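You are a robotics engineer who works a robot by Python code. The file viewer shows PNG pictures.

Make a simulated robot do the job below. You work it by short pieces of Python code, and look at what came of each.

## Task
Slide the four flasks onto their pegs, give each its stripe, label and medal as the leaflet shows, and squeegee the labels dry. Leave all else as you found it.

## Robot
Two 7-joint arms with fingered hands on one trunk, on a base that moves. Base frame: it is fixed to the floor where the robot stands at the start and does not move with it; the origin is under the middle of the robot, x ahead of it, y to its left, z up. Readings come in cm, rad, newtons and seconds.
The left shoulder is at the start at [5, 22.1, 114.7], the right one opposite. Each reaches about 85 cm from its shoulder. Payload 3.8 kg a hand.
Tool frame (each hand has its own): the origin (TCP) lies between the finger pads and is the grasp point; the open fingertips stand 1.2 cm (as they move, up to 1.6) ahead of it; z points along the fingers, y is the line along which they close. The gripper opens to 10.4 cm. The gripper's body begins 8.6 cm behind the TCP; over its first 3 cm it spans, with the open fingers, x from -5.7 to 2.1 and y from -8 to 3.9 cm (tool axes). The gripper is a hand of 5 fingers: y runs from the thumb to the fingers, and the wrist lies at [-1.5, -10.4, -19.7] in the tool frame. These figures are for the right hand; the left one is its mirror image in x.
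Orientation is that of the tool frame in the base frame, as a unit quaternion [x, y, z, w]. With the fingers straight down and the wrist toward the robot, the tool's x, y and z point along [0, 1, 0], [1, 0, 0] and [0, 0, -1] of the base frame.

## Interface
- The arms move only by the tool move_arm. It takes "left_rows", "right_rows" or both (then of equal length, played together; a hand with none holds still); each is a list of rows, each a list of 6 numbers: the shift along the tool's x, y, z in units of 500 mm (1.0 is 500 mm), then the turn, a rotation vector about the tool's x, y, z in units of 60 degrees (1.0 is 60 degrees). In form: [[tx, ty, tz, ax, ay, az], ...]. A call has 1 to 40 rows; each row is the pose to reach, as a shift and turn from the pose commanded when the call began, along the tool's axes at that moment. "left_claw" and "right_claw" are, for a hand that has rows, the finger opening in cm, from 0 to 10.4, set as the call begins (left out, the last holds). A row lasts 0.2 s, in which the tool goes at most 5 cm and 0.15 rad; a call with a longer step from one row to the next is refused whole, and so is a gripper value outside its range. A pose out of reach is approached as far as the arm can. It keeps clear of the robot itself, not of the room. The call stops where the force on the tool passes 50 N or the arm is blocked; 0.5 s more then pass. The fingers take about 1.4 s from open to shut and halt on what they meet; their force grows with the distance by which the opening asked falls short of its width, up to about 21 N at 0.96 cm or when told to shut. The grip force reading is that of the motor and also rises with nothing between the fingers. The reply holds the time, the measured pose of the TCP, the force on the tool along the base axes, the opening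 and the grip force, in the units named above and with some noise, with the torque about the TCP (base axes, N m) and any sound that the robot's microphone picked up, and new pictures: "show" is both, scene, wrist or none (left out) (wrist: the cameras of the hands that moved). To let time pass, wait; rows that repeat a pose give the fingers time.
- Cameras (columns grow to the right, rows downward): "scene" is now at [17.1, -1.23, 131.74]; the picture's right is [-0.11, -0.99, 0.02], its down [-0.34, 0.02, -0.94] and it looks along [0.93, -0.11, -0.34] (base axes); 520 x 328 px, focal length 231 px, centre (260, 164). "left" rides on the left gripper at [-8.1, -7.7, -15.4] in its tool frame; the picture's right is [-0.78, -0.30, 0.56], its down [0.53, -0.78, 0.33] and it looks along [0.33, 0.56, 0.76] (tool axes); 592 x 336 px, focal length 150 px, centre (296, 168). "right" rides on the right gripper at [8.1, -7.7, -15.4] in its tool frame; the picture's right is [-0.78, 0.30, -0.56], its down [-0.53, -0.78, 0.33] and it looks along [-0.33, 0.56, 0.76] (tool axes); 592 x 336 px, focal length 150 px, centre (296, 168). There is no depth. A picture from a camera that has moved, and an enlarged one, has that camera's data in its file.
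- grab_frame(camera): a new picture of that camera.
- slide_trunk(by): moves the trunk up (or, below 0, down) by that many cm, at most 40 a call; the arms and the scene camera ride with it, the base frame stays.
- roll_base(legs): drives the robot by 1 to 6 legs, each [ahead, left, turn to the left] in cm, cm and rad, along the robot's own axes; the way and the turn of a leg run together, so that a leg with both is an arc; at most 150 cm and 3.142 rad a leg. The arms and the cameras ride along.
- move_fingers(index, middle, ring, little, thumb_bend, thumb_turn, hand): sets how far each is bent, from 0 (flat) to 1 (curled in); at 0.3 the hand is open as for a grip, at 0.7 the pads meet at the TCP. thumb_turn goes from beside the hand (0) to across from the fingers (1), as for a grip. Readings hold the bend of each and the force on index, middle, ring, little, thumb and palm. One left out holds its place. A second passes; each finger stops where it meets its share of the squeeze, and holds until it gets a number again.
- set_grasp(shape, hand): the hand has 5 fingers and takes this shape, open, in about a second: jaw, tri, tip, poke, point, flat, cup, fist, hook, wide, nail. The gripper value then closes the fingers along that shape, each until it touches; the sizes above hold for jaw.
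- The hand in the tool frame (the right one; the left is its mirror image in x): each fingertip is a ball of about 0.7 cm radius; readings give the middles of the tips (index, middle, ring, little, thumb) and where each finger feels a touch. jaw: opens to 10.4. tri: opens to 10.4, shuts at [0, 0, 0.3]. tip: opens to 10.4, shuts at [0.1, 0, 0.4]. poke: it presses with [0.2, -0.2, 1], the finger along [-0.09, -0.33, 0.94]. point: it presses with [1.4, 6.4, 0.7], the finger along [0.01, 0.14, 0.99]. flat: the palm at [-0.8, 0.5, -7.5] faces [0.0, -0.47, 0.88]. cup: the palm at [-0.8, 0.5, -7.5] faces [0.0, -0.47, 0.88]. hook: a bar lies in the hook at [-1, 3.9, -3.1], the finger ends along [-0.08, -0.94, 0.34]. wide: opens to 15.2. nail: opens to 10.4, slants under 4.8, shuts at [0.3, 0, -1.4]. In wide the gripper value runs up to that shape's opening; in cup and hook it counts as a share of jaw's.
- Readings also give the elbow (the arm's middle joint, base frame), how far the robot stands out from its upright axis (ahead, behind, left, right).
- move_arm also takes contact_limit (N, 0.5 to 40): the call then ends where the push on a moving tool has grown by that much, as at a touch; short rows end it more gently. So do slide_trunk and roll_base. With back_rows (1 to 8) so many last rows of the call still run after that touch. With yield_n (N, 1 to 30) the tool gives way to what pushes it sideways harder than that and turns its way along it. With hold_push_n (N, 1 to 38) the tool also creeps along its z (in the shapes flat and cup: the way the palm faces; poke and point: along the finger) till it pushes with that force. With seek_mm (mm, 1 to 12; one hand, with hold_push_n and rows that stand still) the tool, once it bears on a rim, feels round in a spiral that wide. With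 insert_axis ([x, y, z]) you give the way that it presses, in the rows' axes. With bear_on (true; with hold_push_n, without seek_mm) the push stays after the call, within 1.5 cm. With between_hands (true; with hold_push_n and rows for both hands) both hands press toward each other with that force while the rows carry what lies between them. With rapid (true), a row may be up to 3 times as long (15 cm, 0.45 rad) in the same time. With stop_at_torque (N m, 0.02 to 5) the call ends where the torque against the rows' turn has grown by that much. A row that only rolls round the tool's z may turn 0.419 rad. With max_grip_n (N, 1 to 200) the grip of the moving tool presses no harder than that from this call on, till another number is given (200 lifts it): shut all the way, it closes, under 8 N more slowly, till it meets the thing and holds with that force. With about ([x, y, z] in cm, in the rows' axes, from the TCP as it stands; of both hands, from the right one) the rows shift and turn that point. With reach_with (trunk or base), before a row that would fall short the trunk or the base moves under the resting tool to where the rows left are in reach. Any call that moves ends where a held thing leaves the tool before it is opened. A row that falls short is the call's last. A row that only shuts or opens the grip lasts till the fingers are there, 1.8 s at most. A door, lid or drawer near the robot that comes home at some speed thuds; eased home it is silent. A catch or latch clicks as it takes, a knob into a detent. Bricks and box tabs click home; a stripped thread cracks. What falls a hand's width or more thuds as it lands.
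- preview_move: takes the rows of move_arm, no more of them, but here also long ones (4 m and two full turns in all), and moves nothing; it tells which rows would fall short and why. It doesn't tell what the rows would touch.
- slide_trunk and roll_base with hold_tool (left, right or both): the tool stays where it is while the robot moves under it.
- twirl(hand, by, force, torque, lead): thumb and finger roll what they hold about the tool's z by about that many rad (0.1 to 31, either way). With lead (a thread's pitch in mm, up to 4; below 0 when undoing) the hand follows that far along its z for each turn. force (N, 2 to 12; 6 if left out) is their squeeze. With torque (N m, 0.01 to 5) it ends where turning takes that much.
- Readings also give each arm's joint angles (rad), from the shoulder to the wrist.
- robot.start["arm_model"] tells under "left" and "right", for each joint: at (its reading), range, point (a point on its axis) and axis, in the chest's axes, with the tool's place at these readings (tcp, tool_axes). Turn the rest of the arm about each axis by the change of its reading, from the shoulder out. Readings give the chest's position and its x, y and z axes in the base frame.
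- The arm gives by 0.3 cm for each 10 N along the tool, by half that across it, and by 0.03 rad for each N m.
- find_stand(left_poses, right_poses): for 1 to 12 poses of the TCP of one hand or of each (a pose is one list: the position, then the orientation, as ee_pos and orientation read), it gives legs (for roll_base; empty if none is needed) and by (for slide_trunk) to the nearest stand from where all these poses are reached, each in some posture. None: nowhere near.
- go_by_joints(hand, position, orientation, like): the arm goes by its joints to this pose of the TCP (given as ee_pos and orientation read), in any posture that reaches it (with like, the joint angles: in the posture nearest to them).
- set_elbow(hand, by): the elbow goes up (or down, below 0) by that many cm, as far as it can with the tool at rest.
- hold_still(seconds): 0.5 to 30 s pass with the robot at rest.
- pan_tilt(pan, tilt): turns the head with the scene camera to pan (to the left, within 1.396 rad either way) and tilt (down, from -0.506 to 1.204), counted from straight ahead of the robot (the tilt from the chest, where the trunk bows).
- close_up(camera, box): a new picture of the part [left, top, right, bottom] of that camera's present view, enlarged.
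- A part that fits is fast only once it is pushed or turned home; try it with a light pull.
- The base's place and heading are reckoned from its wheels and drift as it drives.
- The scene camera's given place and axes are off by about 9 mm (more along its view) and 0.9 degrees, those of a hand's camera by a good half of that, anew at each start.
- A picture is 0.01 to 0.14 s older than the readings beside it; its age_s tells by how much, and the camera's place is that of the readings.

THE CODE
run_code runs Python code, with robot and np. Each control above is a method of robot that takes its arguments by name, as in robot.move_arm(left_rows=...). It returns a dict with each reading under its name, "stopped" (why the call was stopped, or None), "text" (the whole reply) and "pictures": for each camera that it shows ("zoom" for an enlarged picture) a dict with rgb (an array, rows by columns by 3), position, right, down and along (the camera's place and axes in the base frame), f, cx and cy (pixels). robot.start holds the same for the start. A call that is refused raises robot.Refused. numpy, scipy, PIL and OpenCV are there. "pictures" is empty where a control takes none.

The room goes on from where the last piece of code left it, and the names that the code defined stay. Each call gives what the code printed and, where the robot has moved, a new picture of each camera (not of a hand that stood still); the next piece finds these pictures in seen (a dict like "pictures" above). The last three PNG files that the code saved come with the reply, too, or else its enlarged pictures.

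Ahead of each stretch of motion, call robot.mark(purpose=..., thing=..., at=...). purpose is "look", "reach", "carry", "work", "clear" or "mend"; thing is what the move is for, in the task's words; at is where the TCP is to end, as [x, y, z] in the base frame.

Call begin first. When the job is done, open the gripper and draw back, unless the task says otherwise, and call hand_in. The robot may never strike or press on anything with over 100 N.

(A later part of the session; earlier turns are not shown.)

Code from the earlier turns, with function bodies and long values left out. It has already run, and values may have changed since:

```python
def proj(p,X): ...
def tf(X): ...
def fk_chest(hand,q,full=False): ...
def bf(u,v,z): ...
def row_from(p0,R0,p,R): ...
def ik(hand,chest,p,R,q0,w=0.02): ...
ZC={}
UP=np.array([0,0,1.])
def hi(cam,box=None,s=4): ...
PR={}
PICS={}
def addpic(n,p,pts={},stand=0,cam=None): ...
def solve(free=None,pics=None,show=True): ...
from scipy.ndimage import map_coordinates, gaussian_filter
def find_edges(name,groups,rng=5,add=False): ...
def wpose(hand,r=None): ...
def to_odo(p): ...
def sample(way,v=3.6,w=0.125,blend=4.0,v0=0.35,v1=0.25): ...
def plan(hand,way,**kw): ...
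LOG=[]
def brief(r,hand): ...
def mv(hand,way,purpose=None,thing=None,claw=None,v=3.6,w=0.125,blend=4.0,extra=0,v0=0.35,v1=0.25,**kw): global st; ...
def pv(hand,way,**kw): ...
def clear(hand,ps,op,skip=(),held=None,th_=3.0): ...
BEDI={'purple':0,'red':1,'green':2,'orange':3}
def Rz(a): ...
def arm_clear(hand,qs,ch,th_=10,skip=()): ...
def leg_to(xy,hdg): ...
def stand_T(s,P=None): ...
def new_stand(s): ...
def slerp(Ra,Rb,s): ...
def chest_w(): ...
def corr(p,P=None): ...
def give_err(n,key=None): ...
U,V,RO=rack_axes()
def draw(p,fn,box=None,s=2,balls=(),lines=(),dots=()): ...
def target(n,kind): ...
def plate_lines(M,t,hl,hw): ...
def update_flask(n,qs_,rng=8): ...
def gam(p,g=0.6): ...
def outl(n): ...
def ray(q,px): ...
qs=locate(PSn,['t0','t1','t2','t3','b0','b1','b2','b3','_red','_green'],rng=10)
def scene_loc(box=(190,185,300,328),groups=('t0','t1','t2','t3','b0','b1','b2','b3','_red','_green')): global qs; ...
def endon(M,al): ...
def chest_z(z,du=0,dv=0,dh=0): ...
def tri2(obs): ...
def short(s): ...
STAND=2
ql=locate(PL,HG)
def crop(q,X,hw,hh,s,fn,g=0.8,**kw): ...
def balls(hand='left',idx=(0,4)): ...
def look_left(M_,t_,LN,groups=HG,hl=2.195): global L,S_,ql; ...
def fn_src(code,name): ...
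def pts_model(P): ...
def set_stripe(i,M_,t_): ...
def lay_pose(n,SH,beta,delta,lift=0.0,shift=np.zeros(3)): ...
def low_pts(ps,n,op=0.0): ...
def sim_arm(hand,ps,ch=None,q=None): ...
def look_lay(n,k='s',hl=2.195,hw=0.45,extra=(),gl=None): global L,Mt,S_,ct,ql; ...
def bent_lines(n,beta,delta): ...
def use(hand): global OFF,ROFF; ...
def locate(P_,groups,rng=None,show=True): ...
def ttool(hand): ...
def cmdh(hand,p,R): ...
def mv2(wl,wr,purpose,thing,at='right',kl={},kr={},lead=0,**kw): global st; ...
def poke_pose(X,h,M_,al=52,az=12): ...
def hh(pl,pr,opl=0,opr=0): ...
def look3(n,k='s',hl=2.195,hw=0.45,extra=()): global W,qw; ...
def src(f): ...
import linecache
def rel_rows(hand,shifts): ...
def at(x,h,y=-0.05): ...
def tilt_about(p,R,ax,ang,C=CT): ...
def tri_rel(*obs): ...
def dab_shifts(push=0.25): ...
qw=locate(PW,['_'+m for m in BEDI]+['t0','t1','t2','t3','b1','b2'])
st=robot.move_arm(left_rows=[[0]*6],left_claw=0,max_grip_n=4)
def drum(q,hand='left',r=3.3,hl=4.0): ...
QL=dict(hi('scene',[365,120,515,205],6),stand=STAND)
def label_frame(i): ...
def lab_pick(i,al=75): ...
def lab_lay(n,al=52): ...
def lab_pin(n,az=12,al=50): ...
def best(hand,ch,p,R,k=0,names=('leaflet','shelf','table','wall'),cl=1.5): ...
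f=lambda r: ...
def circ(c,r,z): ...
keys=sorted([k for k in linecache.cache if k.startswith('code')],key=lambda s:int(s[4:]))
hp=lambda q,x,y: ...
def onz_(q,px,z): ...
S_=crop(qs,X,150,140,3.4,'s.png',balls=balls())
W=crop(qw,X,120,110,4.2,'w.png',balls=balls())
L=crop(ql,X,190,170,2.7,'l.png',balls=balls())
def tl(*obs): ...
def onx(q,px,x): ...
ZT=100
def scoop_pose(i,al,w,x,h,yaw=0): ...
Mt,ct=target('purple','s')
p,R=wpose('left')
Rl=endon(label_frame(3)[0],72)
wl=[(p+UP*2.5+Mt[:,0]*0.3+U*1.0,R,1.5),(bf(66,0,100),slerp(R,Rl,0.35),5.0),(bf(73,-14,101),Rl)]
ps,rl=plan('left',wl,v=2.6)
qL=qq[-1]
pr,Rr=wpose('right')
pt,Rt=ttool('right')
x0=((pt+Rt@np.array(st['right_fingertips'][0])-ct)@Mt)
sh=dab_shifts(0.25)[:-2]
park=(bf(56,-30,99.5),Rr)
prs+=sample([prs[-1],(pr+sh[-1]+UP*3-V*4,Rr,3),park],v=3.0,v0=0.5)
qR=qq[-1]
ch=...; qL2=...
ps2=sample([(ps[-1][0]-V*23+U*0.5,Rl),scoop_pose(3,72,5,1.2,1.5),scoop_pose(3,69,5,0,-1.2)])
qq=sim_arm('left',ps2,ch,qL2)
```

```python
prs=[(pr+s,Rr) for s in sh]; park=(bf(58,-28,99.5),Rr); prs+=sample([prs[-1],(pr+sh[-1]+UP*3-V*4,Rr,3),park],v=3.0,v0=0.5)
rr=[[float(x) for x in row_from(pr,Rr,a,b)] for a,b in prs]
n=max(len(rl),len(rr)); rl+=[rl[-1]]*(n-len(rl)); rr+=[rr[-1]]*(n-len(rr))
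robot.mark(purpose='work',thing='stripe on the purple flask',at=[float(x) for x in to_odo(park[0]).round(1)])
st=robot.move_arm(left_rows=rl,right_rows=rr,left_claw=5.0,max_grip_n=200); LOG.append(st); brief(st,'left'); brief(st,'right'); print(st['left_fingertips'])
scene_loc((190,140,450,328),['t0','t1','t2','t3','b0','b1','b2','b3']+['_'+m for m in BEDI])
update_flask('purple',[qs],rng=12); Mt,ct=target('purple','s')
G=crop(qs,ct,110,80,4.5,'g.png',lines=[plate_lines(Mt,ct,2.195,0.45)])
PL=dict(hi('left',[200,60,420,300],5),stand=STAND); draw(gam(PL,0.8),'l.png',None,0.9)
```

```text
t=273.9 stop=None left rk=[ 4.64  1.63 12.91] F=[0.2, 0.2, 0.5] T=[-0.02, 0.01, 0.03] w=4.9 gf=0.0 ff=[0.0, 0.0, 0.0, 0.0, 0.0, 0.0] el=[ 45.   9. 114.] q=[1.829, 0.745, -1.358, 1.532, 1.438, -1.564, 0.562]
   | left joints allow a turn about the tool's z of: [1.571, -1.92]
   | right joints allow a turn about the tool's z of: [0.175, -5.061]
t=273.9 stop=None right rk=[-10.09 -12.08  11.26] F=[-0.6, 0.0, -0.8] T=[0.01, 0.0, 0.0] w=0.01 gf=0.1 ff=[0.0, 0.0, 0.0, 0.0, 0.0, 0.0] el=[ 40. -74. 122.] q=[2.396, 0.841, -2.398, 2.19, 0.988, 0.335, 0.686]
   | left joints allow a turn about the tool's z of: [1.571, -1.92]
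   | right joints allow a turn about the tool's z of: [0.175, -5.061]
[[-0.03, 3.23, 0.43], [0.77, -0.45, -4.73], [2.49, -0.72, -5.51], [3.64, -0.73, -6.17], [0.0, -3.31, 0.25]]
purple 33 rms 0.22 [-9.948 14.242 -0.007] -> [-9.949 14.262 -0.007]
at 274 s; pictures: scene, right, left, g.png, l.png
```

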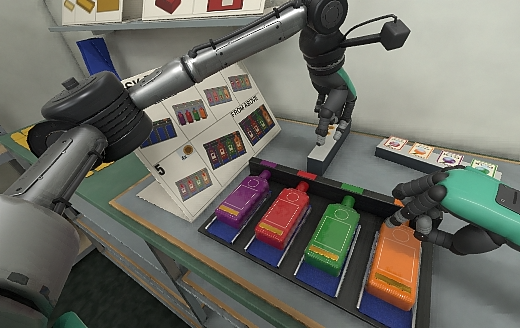

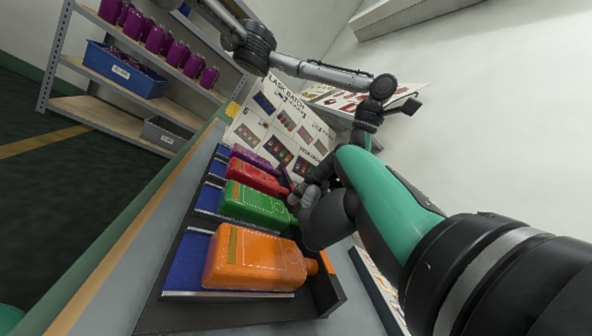

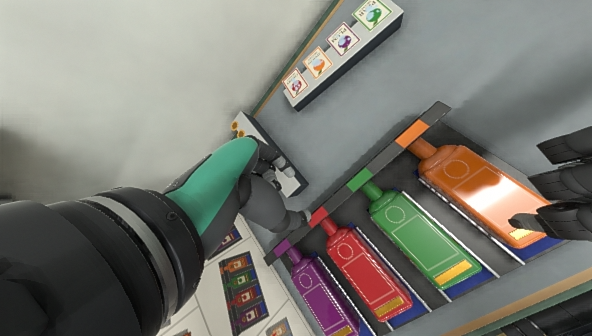

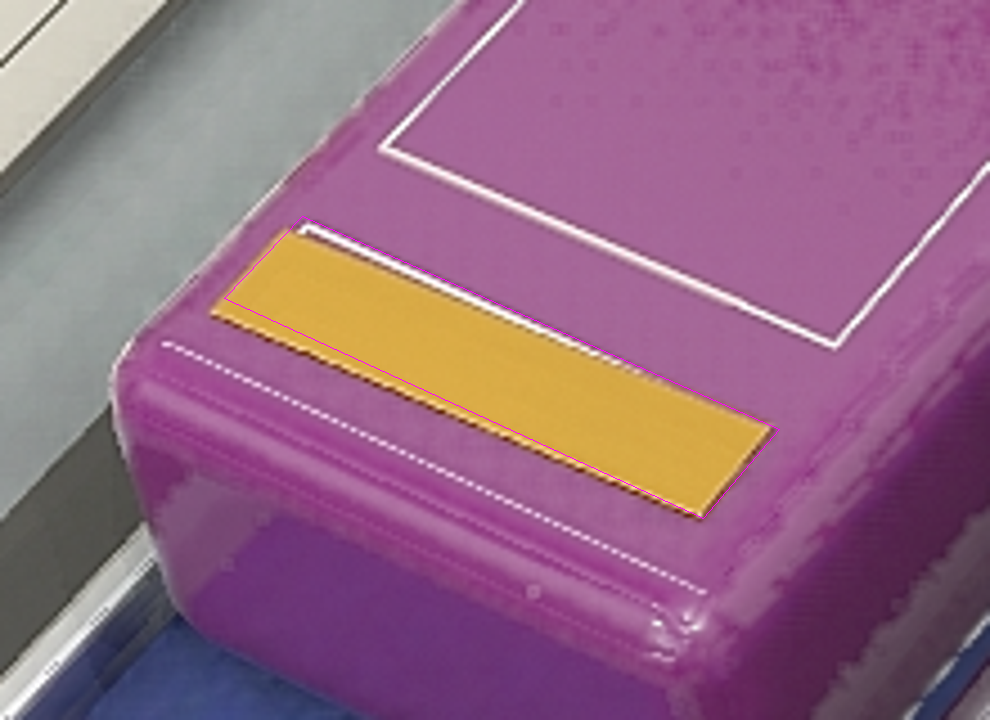

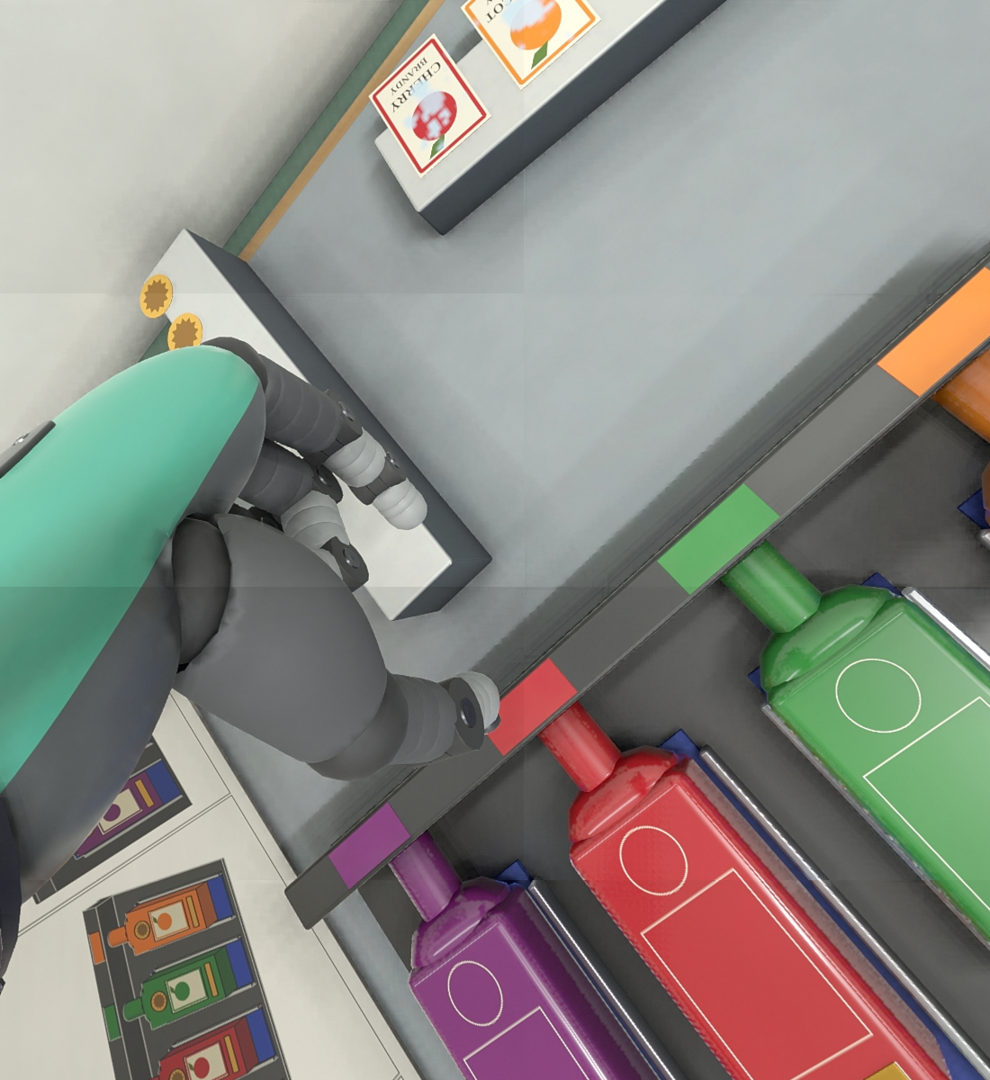

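```python
ql=locate(PL,['_'+m for m in BEDI]+['t0','t1','t2','L0','M2','M3'])
for px in ((405,0),(310,120),(228,228)):
    print([tf(onz_(ql,np.array(px)/0.9,z)).round(1) for z in (86.4,88)])
for px in ((150,0),(640,145),(1255,335)):
    pass
for hd in ('left','right'):
    q=np.array(st[hd+'_joint angles']); P_=wpose(hd)
    for z in np.linspace(112,ZT,7):
        ch=chest_z(z,0.5,-23,0); q,e=ik(hd,ch,P_[0]-V*23+U*0.5,P_[1],q)
    print(hd,q.round(2),e.round(2),tf(fk_chest(hd,q,True)[2][3]@ch[1].T+ch[0]).round(1)); arm_clear(hd,[q],ch)
print(st['chest position'],st['stands out'],st['head pan, tilt'])
print(leg_to(bf(16.5,-54,0)[:2],np.arctan2(U[1],U[0])), PR['st2.a'], np.arctan2(U[1],U[0]))
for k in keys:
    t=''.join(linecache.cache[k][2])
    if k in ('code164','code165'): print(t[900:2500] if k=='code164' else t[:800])
```

```text
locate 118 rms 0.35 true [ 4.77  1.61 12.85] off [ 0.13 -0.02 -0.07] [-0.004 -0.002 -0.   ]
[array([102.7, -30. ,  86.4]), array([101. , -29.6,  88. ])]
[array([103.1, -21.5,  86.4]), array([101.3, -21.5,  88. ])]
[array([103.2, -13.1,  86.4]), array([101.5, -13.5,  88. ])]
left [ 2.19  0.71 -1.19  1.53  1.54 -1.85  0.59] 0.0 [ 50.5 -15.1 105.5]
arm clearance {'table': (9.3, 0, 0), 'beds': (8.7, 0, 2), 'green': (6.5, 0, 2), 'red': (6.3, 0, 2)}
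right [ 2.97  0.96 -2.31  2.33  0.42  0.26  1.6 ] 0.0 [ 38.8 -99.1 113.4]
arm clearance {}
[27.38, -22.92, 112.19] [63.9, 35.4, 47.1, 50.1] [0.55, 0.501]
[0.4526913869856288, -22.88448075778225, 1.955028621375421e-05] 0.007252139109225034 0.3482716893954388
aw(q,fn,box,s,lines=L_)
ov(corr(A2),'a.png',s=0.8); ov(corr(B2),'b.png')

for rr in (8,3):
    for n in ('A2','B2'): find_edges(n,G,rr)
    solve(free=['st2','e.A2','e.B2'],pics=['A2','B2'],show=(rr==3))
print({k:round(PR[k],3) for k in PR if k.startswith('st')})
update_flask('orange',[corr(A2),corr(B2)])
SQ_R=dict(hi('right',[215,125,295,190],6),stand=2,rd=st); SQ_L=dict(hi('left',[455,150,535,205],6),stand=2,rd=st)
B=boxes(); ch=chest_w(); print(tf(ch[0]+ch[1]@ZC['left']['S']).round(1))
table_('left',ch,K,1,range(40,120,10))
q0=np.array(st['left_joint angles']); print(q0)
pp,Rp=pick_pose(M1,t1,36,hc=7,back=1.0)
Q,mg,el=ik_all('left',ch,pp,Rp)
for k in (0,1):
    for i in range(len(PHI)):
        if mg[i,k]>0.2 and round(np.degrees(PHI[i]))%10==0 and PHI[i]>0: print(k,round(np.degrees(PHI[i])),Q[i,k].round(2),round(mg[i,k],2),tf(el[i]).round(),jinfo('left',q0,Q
at 274 s; pictures: none, as the robot has not moved
```

```python
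HD=float(np.arctan2(U[1],U[0]))
def base_uv():
    x,y,a=st['robot x, y, heading']; M,t=stand_T(STAND); return tf(M@np.array([x,y,0])+t)[:2]
def goto(u,v,purpose,thing,hand='left',**kw):
    global st,STAND
    lg=leg_to(bf(u,v,0)[:2],HD); 
    if abs(lg[2])<0.01: lg[2]=0.0
    u0,v0=base_uv(); p,R=wpose(hand)
    robot.mark(purpose=purpose,thing=thing,at=[float(x) for x in to_odo(p+(0 if kw.get('hold_tool') in (hand,'both') else U*(u-u0)+V*(v-v0))).round(1)])
    st=robot.roll_base(legs=[lg],**kw); LOG.append(st); print(st['stopped'],st['clock'],st['robot x, y, heading'],np.round(lg,2))
    STAND+=1; new_stand(STAND)
    for k in ('z','rx','ry'): PR[f'st{STAND}.{k}']=PR[f'st{STAND-1}.{k}']
def calib(pics,G):
    ns=[]
    for j,P_ in enumerate(pics):
        n=f'K{STAND}_{j}'; addpic(n,P_,stand=STAND); give_err(n); ns.append(n)
    for rr in (14,7,3):
        for n in ns: find_edges(n,G,rr)
        solve(free=[f'st{STAND}.']+[f'e.{n}.' for n in ns],pics=ns,show=(rr==3))
    print({k:round(PR[k],3) for k in PR if k.startswith(f'st{STAND}.')},'base',base_uv().round(2))
    return [corr(PICS[n]) for n in ns]
goto(16.5,-54,'reach','pear label')
robot.mark(purpose='reach',thing='pear label',at=st['left_ee_pos'])
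st=robot.slide_trunk(by=float(ZT-st['chest position'][2]),hold_tool='both'); LOG.append(st); brief(st,'left'); brief(st,'right'); print(st['chest position'],st['stands out'],st['trunk travel left (down, up)'])
GALL=['t0','t1','t2','t3','b0','b1','b2','b3','_purple','_red','_green','_orange','M0','M1','M2','M3','L0','L1','L2','L3']
A=hi('scene',[60,20,460,300],4); Bp=hi('left',[250,20,560,336],4)
qs,ql=calib([A,Bp],GALL)
LN=[plate_lines(*label_frame(i),2.885,2.085) for i in range(4)]+sum([outl(n) for n in BEDI],[])
draw(qs,'a.png',None,0.8,lines=LN); draw(ql,'b.png',None,0.8,lines=LN)
```

```text
None 275.8 [33.51, -45.14, 0.337] [  0.45 -22.88   0.  ]
t=278.4 stop=None left rk=[  5.35 -21.39  13.08] F=[0.2, 0.1, -0.1] T=[-0.02, -0.01, 0.01] w=4.9 gf=0.1 ff=[0.0, 0.1, 0.1, 0.1, 0.0, 0.0] el=[ 51. -15. 104.] q=[2.222, 0.695, -1.169, 1.494, 1.548, -1.887, 0.592]
t=278.4 stop=None right rk=[ -9.62 -35.23  11.36] F=[0.5, 0.4, -0.5] T=[0.01, 0.0, 0.02] w=0.01 gf=0.1 ff=[0.1, 0.0, 0.1, 0.0, 0.0, 0.0] el=[ 39. -99. 111.] q=[2.957, 1.0, -2.231, 2.323, 0.155, 0.265, 1.89]
[40.82, -42.46, 98.3] [63.9, 35.8, 46.4, 52.6] [-7.4, 38.3]
K3_0_e (156, 0.57)
K3_1_e (87, 0.55)
{'st3.x': -0.002, 'st3.y': -0.031, 'st3.a': 0.008, 'st3.z': 0.037, 'st3.rx': -0.001, 'st3.ry': -0.0} base [ 16.31 -54.34]
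at 278 s; pictures: scene, right, left, a.png, b.png
```

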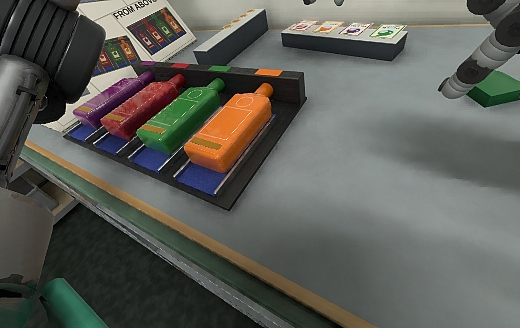

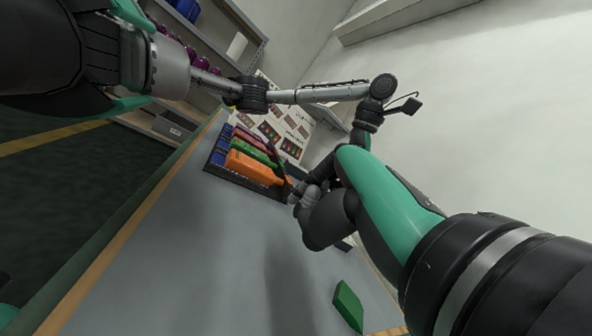

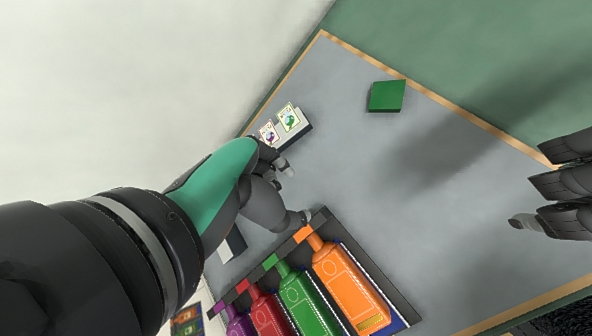

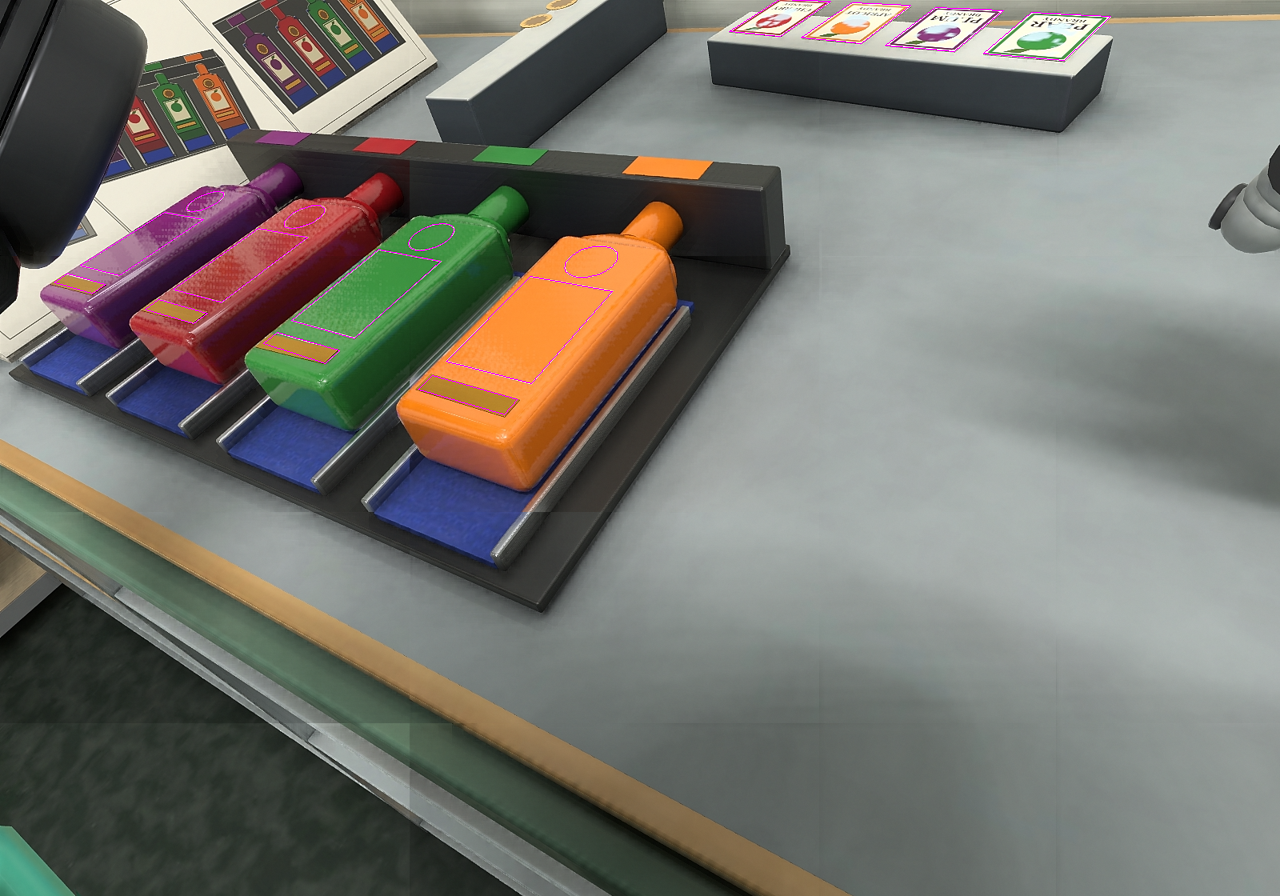

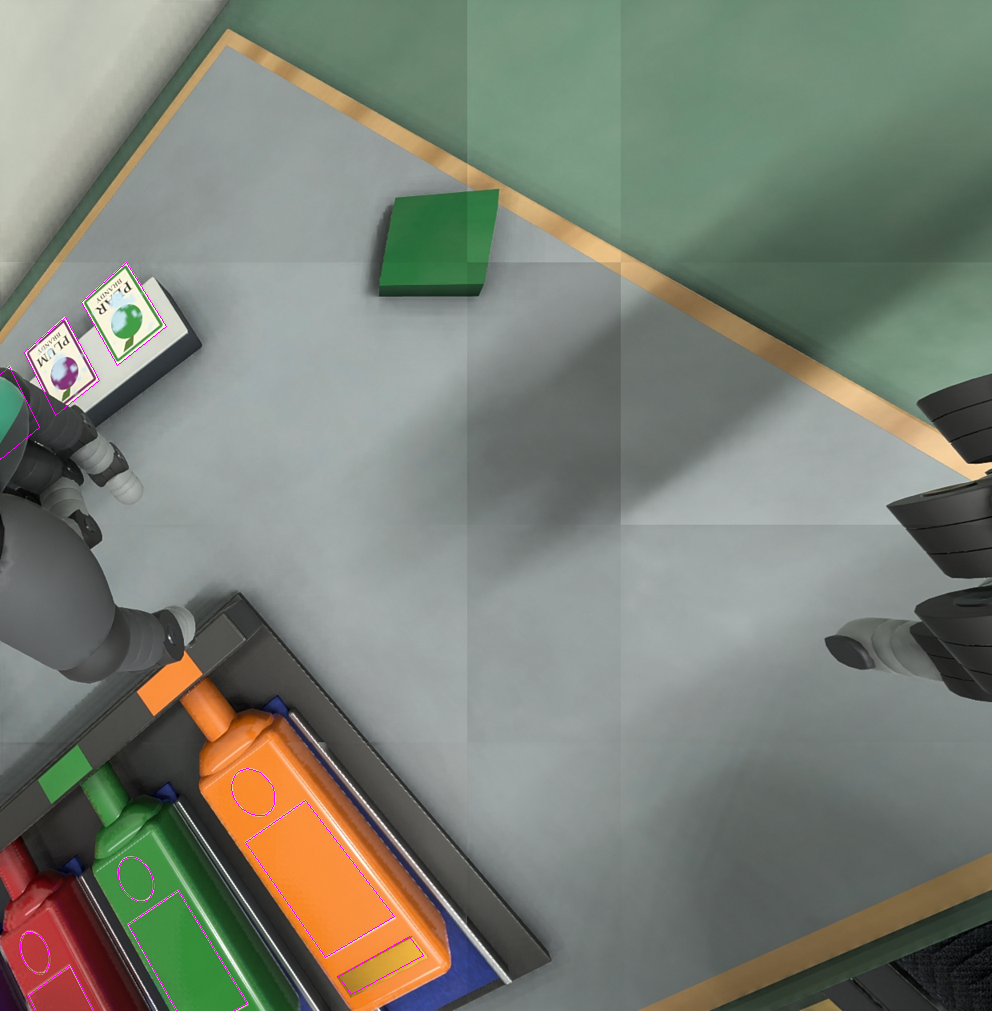

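```python
robot.mark(purpose='look',thing='pear label',at=st['left_ee_pos'])
st=robot.pan_tilt(pan=0.5,tilt=0.12); LOG.append(st)
scene_loc((100,60,520,260),GALL); SQ3s=qs
PL=dict(hi('left',[250,50,450,300],6),stand=STAND); SQ3l=locate(PL,GALL)
PW=dict(hi('right',[190,130,390,336],6),stand=STAND); SQ3r=locate(PW,GALL)
Xq=bf(78,-58,89)
A_=crop(SQ3s,Xq,230,160,2.4,'a.png'); B_=crop(SQ3l,Xq,190,170,2.6,'b.png'); C_=crop(SQ3r,Xq,190,200,2.4,'c.png')
ch=chest_w(); print(tf(ch[0]+ch[1]@ZC['left']['S']).round(1))
print([f(best('left',ch,*scoop_pose(3,al,5,0,-1.2))) for al in (65,68,71,74)],[f(best('left',ch,*scoop_pose(3,al,0,-0.6,0.7))) for al in (72,75,78,81,84)],[f(best('left',ch,*scoop_pose(3,al,5,1.2,1.5))) for al in (72,75,78,81)])
```

```text
locate 52 rms 0.28 true [  5.27 -21.56  12.92] off [ 0.11 -0.08 -0.11] [-0.    -0.    -0.002]
locate 106 rms 0.4 true [ -9.87 -35.21  11.23] off [-0.06  0.02  0.05] [ 0.001 -0.001 -0.002]
[ 27.9 -32.   96.9]
['-1.00@  0', ' 0.32@ 55', ' 0.58@115', ' 0.63@110'] ['-1.00@  0', ' 0.53@120', ' 0.65@105', ' 0.68@100', ' 0.69@100'] ['-1.00@  0', ' 0.56@115', ' 0.63@105', ' 0.66@100']
at 280 s; pictures: scene, a.png, b.png, c.png
```

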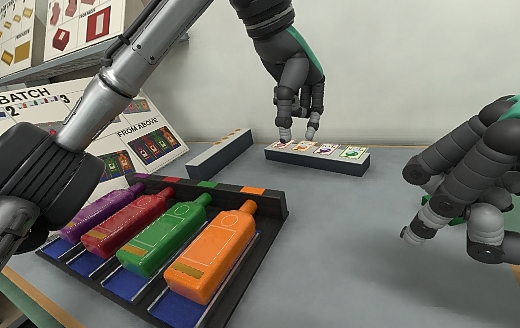

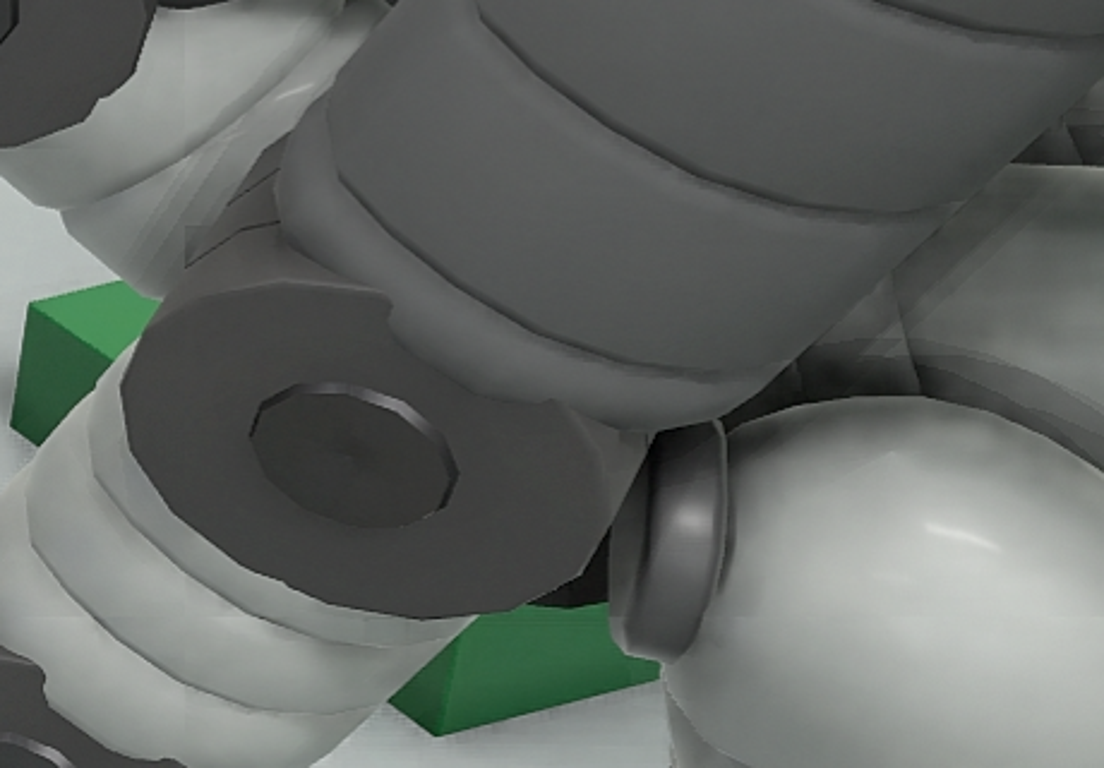

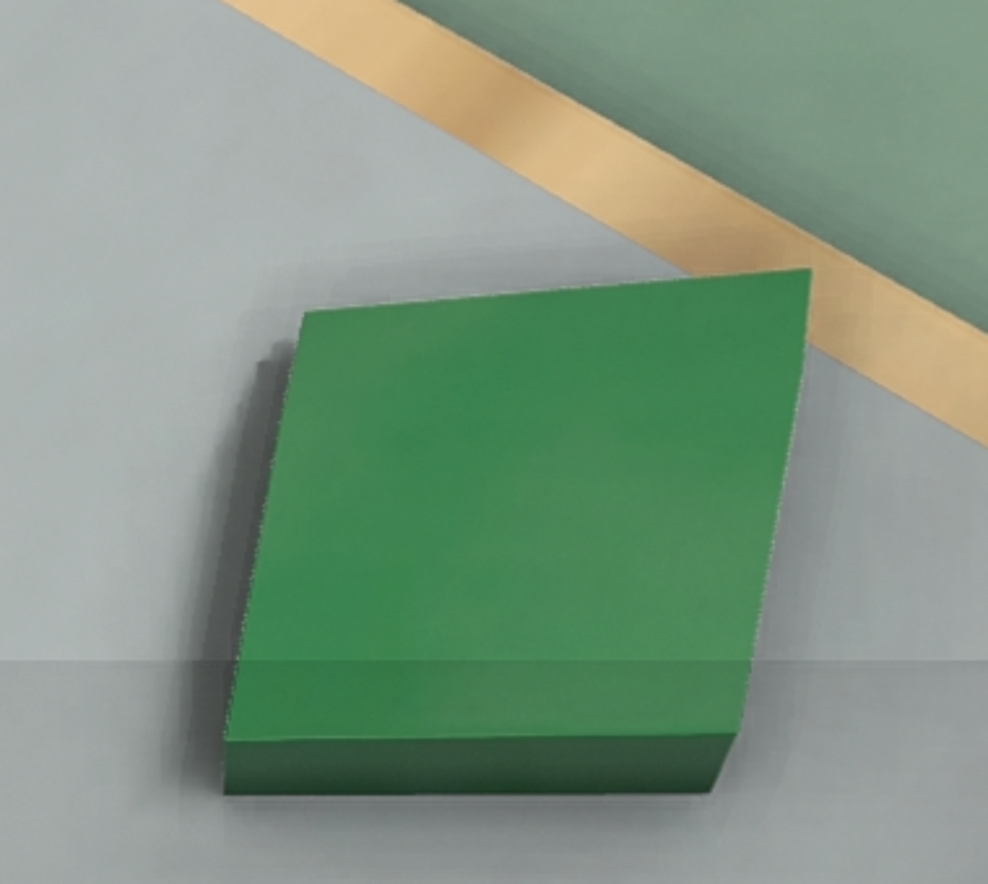

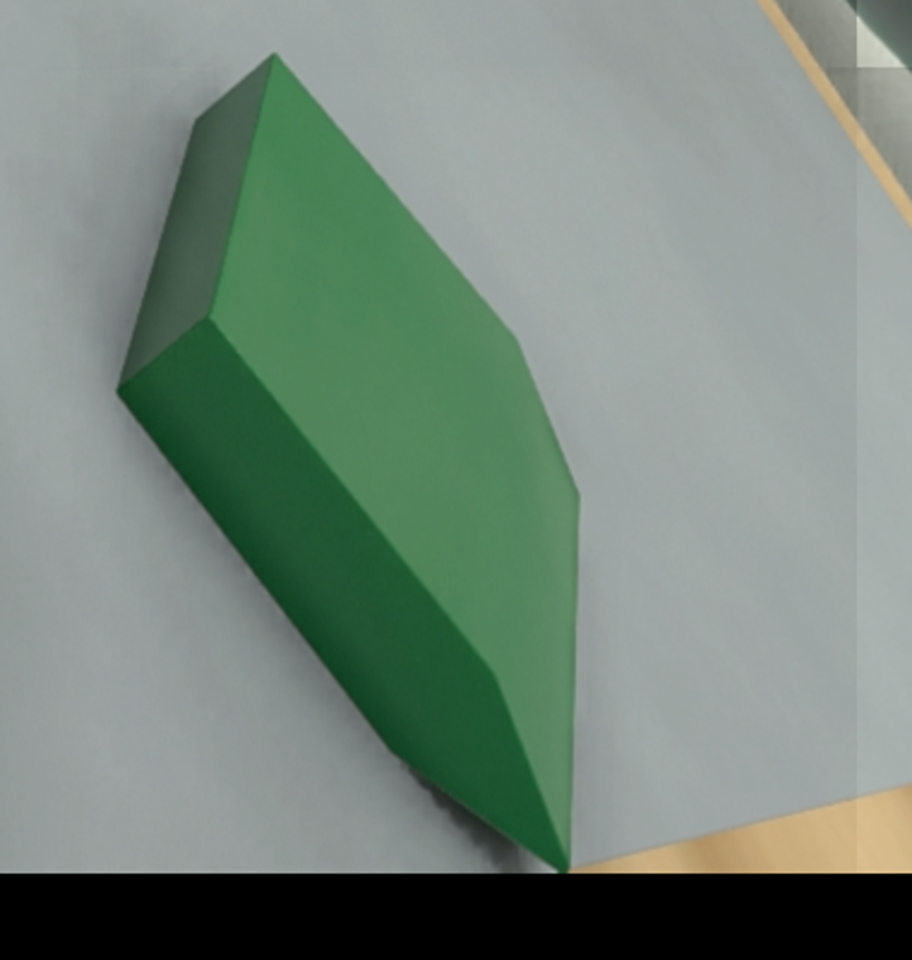

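```python
def t3(*obs):
    X=tri2([(q,m(*x)) for q,m,x in obs]); print(tf(X).round(2),[float(np.linalg.norm(proj(q,X)-m(*x)).round(1)) for q,m,x in obs]); return X
SQ={}
SQ['tbf']=t3((SQ3r,C_,(275,53)),(SQ3l,B_,(224,740)),(SQ3s,A_,(30,303)))
SQ['tbn']=t3((SQ3r,C_,(209,317)),(SQ3l,B_,(736,733)))
SQ['bbf']=t3((SQ3r,C_,(196,120)),(SQ3l,B_,(224,794)),(SQ3s,A_,(11,427)))
SQ['bbn']=t3((SQ3r,C_,(118,390)),(SQ3l,B_,(711,793)),(SQ3s,A_,(438,736)))
SQ['tipf']=t3((SQ3r,C_,(579,495)),(SQ3l,B_,(304,311)))
SQ['tipn']=t3((SQ3r,C_,(568,872)),(SQ3l,B_,(811,268)))
zt=(SQ['tbf'][2]+SQ['tbn'][2])/2
SQ['wf']=onz_(SQ3r,C_(518,340),zt); SQ['wn']=onz_(SQ3r,C_(496,676),zt); print(tf(SQ['wf']).round(2),tf(SQ['wn']).round(2))
p,R=wpose('left'); Hh=cmdh('left',*scoop_pose(3,73,5,1.0,0.9))
wl=[(Hh[0]+UP*2.5-U*1.5,Hh[1],2.0),Hh]
ps=pv('left',wl,v=2.6); clear('left',ps,4.5,th_=5); qq=sim_arm('left',ps)
sim_arm('left',sample([Hh,scoop_pose(3,69,5,0,-1.2)],v=0.5),q=qq[-1]); clear('left',[scoop_pose(3,69,5,0,-1.2)],4.5,th_=6)
```

```text
[ 77.68 -53.72  89.53] [0.1, 0.6, 0.7]
[ 73.65 -56.66  89.53] [0.7, 0.7]
[ 77.67 -53.73  87.98] [0.4, 0.9, 1.0]
[ 73.62 -56.65  88.03] [0.3, 0.8, 0.8]
[ 80.9  -58.15  88.82] [0.7, 0.6]
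[ 76.87 -61.09  88.8 ] [1.3, 1.1]
[ 80.   -56.88  89.53] [ 75.97 -59.79  89.53]
10 rows: every row is in reach
clearance {'labels': (0.5, 9, [-0.1, 2.9, 0.4]), 'table': (3.4, 9, [-0.1, 2.9, 0.4]), 'wall': (4.9, 9, [3.7, 1.8, -10.3])}
end q [ 2.18  0.13 -1.31  0.52  1.37 -1.58  0.17] min margins [0.75 0.54 1.26 0.49 1.33 0.14 2.43] err 0.0
arm clearance {'green': (5.2, 2, 2), 'red': (5.4, 0, 2), 'orange': (5.1, 9, 2)}
end q [ 2.16  0.11 -1.32  0.48  1.38 -1.61  0.15] min margins [0.79 0.51 1.25 0.44 1.49 0.4  2.83] err 0.0
arm clearance {'orange': (4.5, 6, 2)}
clearance {'table': (1.2, 0, [-0.1, 2.9, 0.4]), 'wall': (5.1, 0, [3.7, 1.8, -10.3]), 'labels': (-0.9, 0, [-0.1, 2.9, 0.4])}
at 280 s; pictures: scene
```

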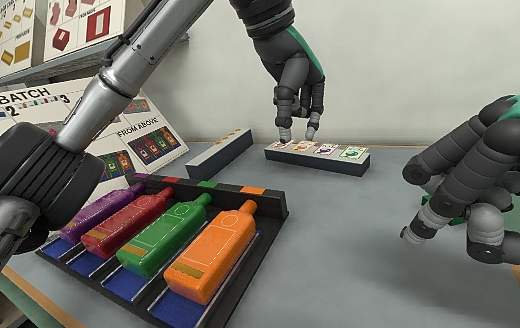

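```python
mv('left',wl,'reach','pear label',v=2.6)
LG=['L0','L1','L2','L3']
def lab_rel(i,X): M_,c=label_frame(i); d=(X-c)@M_; return np.array([d[0]-2.885,d[1],-d[2]]).round(2)
def look_lab(i,G=None,lines=None,right=False):
    global ql,L,S_,qw,W
    G=G or LG; M_,c=label_frame(i); e=c+M_[:,0]*1.8
    PL=dict(hi('left',[200,60,480,336],6),stand=STAND); ql=locate(PL,G+['t2','t3','_orange','_green'])
    scene_loc((100,100,420,260),GALL[:16]+G)
    p,R=ttool('left')
    for nm,j in (('index',0),('thumb',4)): print(nm,st['left_fingertips'][j],'(beyond edge, right, up)',lab_rel(i,p+R@np.array(st['left_fingertips'][j])))
    LN=[plate_lines(M_,c,2.885,2.085)] if lines is None else lines
    L=crop(ql,e,170,170,3,'l.png',lines=LN,balls=balls()); S_=crop(qs,e,110,90,4.6,'s.png',lines=LN,balls=balls())
    if right:
        PW=dict(hi('right',[290,130,400,290],6),stand=STAND); qw=corr(PW) if False else PW
look_lab(3)
```

```text
t=282.2 stop=None left rk=[ 21.39 -26.88   5.09] F=[-0.2, -0.5, -0.6] T=[0.02, -0.01, 0.04] w=4.9 gf=0.1 ff=[0.0, 0.1, 0.0, 0.0, 0.0, 0.0] el=[ 56. -30. 104.] q=[2.197, 0.154, -1.335, 0.559, 1.396, -1.58, 0.194]
   | left joints allow a turn about the tool's z of: [0.175, -0.698]
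   rows 10 err [-0.06  0.03 -0.29] [0.001 0.003 0.002]
Traceback (most recent call last):
  File "code258", line 15, in <module>
    look_lab(3)
    ~~~~~~~~^^^
  File "code258", line 7, in look_lab
    PL=dict(hi('left',[200,60,480,336],6),stand=STAND); ql=locate(PL,G+['t2','t3','_orange','_green'])
                                                           ~~~~~~^^^^^^^^^^^^^^^^^^^^^^^^^^^^^^^^^^^^^
  File "code185", line 7, in locate
    q=_locate(P_,groups,rng,show)
  File "code5", line 10, in proj
    d=np.array(X,float)-np.array(p['position'])
      ~~~~~~~~~~~~~~~~~^~~~~~~~~~~~~~~~~~~~~~~~
ValueError: operands could not be broadcast together with shapes (0,) (3,)
at 282 s; pictures: scene, left, 3264_zoom.png, 3265_zoom.png, 3266_zoom.png
```

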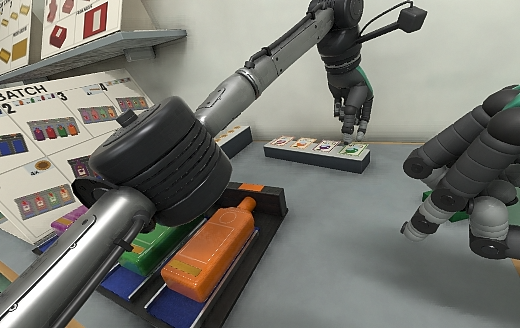

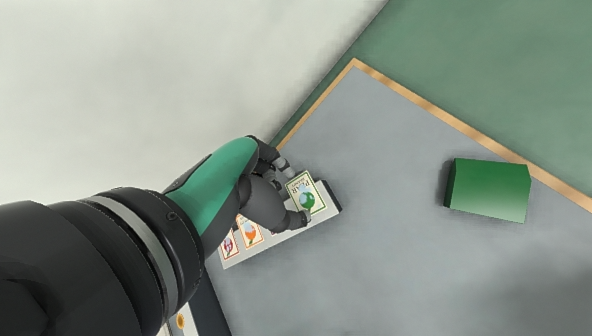

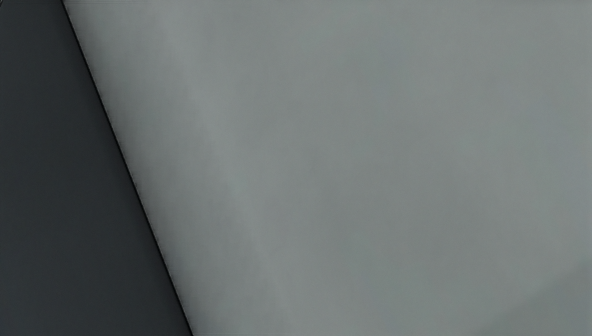

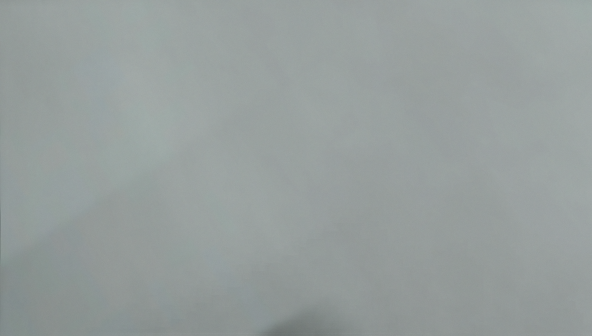

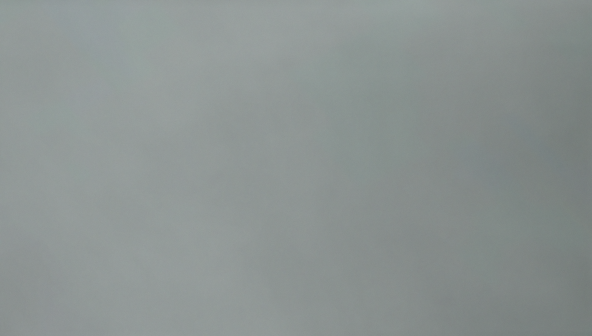

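```python
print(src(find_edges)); 
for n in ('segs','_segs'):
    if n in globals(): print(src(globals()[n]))
print(fn_src('code172','locate'))
```

```text
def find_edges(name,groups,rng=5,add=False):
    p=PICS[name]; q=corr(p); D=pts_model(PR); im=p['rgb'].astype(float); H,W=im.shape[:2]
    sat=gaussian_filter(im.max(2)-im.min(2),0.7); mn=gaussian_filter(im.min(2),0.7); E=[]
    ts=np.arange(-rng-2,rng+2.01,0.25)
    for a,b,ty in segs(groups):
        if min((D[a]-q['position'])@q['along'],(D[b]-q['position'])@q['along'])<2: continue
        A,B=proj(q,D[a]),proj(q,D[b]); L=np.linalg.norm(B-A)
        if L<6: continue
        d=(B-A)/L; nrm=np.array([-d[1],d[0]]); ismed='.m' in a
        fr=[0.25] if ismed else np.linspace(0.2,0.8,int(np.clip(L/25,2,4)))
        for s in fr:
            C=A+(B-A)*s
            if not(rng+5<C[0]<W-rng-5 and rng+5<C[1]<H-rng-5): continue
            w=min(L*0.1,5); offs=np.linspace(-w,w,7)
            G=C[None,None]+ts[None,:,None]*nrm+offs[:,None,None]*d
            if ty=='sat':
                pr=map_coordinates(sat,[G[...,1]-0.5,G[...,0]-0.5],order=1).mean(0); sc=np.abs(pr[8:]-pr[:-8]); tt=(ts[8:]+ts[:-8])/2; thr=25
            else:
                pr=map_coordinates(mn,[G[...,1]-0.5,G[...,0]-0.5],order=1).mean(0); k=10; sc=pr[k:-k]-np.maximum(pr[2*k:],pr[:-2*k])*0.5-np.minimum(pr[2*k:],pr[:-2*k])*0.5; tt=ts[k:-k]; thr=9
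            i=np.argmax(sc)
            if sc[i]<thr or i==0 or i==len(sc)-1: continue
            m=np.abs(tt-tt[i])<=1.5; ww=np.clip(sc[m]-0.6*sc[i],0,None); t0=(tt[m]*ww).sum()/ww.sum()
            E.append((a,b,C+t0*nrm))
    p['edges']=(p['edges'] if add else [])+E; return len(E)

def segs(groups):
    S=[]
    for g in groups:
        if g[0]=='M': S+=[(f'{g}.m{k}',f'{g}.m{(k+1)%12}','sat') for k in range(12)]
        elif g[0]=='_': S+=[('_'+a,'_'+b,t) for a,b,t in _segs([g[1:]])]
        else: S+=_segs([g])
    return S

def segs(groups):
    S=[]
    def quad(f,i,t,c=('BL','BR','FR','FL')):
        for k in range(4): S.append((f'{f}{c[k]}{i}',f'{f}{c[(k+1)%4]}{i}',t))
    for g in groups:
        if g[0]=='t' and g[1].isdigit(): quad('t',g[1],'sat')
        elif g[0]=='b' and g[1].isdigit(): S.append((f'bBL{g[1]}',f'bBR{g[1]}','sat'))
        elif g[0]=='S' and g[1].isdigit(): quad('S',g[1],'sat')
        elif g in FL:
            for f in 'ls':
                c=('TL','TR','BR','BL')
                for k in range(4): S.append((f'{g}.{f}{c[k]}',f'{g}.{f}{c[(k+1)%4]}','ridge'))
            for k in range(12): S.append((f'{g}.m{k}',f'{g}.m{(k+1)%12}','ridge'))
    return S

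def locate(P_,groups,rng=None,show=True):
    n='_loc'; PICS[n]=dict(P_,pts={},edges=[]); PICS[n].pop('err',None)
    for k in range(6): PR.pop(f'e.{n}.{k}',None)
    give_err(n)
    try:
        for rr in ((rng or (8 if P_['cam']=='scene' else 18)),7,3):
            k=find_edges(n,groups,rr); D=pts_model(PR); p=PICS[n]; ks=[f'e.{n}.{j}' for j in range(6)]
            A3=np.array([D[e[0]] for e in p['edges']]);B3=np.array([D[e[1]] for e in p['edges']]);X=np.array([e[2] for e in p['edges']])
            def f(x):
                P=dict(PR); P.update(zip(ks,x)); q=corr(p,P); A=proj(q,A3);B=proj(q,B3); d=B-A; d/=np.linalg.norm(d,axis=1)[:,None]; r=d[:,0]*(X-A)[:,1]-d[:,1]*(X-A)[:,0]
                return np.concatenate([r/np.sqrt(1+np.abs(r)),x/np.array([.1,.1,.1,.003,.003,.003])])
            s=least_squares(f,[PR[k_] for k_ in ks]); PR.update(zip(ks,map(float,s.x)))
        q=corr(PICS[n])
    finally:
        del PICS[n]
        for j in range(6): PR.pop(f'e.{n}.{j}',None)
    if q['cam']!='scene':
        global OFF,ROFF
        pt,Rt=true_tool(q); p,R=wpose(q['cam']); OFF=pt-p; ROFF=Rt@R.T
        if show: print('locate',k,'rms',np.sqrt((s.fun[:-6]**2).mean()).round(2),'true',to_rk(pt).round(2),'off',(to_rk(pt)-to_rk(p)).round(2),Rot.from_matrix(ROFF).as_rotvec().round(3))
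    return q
at 282 s; pictures: none, as the robot has not moved
```

```python
_fe0=find_edges; INS=[0.27,0.27]; _pm2=pts_model; LABPOSE={}
def pts_model(P):
    D=_pm2(P)
    for i in range(4):
        c=[D[f'L{k}{i}'] for k in ('BL','BR','FL','FR')]; m=np.mean(c,0); x=(c[0]+c[1]-c[2]-c[3]); x/=np.linalg.norm(x); y=(c[0]+c[2]-c[1]-c[3]); y/=np.linalg.norm(y)
        for k,sa,sb in (('BL',1,1),('BR',1,-1),('FL',-1,1),('FR',-1,-1)): D[f'K{k}{i}']=m+x*sa*(2.885-INS[0])+y*sb*(2.085-INS[1])
    return D
def band(q,A3,B3,nrm3,rng,wd=0.2,fr=None):
    mn=q.setdefault('_mn',None)
    if mn is None: mn=q['_mn']=gaussian_filter(q['rgb'].astype(float).min(2),0.7)
    H,W_=mn.shape; out=[]; A,B_=proj(q,A3),proj(q,B3); Ln=np.linalg.norm(B_-A); d=(B_-A)/Ln; nrm=np.array([-d[1],d[0]])
    for s in (fr if fr is not None else np.linspace(0.15,0.85,5)):
        X=A3+(B3-A3)*s; C=proj(q,X); wp=max(abs((proj(q,X+nrm3*wd)-C)@nrm),2.0)
        if not(rng+8<C[0]<W_-rng-8 and rng+8<C[1]<H-rng-8): continue
        k=int(round(wp*0.85/0.25)); ts=np.arange(-rng-k*0.25,rng+k*0.25+0.01,0.25); offs=np.linspace(-1,1,7)*min(Ln*0.05,5)
        G=C[None,None]+ts[None,:,None]*nrm+offs[:,None,None]*d; pr=map_coordinates(mn,[G[...,1]-0.5,G[...,0]-0.5],order=1).mean(0)
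        sc=np.minimum(pr[2*k:],pr[:-2*k])-pr[k:-k]; tt=ts[k:-k]; i=np.argmax(sc)
        if sc[i]<40 or i==0 or i==len(sc)-1: continue
        m=np.abs(tt-tt[i])<=wp*0.7; ww=np.clip(sc[m]-0.6*sc[i],0,None); out.append(C+nrm*(tt[m]*ww).sum()/ww.sum())
    return out
def find_edges(name,groups,rng=5,add=False):
    _fe0(name,[g for g in groups if g[0]!='L'],rng,add); p=PICS[name]; q=corr(p); D=pts_model(PR)
    for g in groups:
        if g[0]=='L':
            c=[f'K{k}{g[1]}' for k in ('BL','BR','FR','FL')]
            for k in range(4):
                a,b=c[k],c[(k+1)%4]; n3=np.cross(D[b]-D[a],UP); n3/=np.linalg.norm(n3)
                if (D[a]-q['position'])@q['along']>2: p['edges']+=[(a,b,X) for X in band(q,D[a],D[b],n3,rng)]
    return len(p['edges'])
# border inset from the earlier calibrated views
for q in (QL,SQ3l):
    res={}
    for i in range(4):
        M_,c=label_frame(i); D=pts_model(PR); cs=[f'K{k}{i}' for k in ('BL','BR','FR','FL')]
        for k in range(4):
            a,b=D[cs[k]],D[cs[(k+1)%4]]; n3=np.cross(b-a,UP); n3/=np.linalg.norm(n3)
            for X in band(q,a,b,n3,6): res.setdefault(k,[]).append(((onz_(q,X,c[2])-c)@M_)[k%2])
    print({k:(round(np.median(v),3),round(np.std(v),3),len(v)) for k,v in res.items()})
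```

```text
{0: (np.float64(2.575), np.float64(0.006), 20), 1: (np.float64(1.892), np.float64(0.013), 20), 2: (np.float64(-2.721), np.float64(0.008), 20), 3: (np.float64(-1.854), np.float64(0.015), 20)}
{0: (np.float64(2.709), np.float64(0.005), 10), 1: (np.float64(1.904), np.float64(0.004), 10), 2: (np.float64(-2.606), np.float64(0.007), 9), 3: (np.float64(-1.851), np.float64(0.006), 8)}
at 282 s; pictures: none, as the robot has not moved
```

```python
INS[:]=[2.885-2.653,2.085-1.875]
look_lab(3)
```

```text
locate 41 rms 0.13 true [ 21.38 -26.97   5.12] off [-0.01 -0.09  0.03] [ 0.    -0.002 -0.001]
index [-0.03, 3.23, 0.43] (beyond edge, right, up) [0.95 0.04 0.73]
thumb [0.0, -3.31, 0.25] (beyond edge, right, up) [-5.25  0.03  2.82]
at 282 s; pictures: l.png, s.png
```

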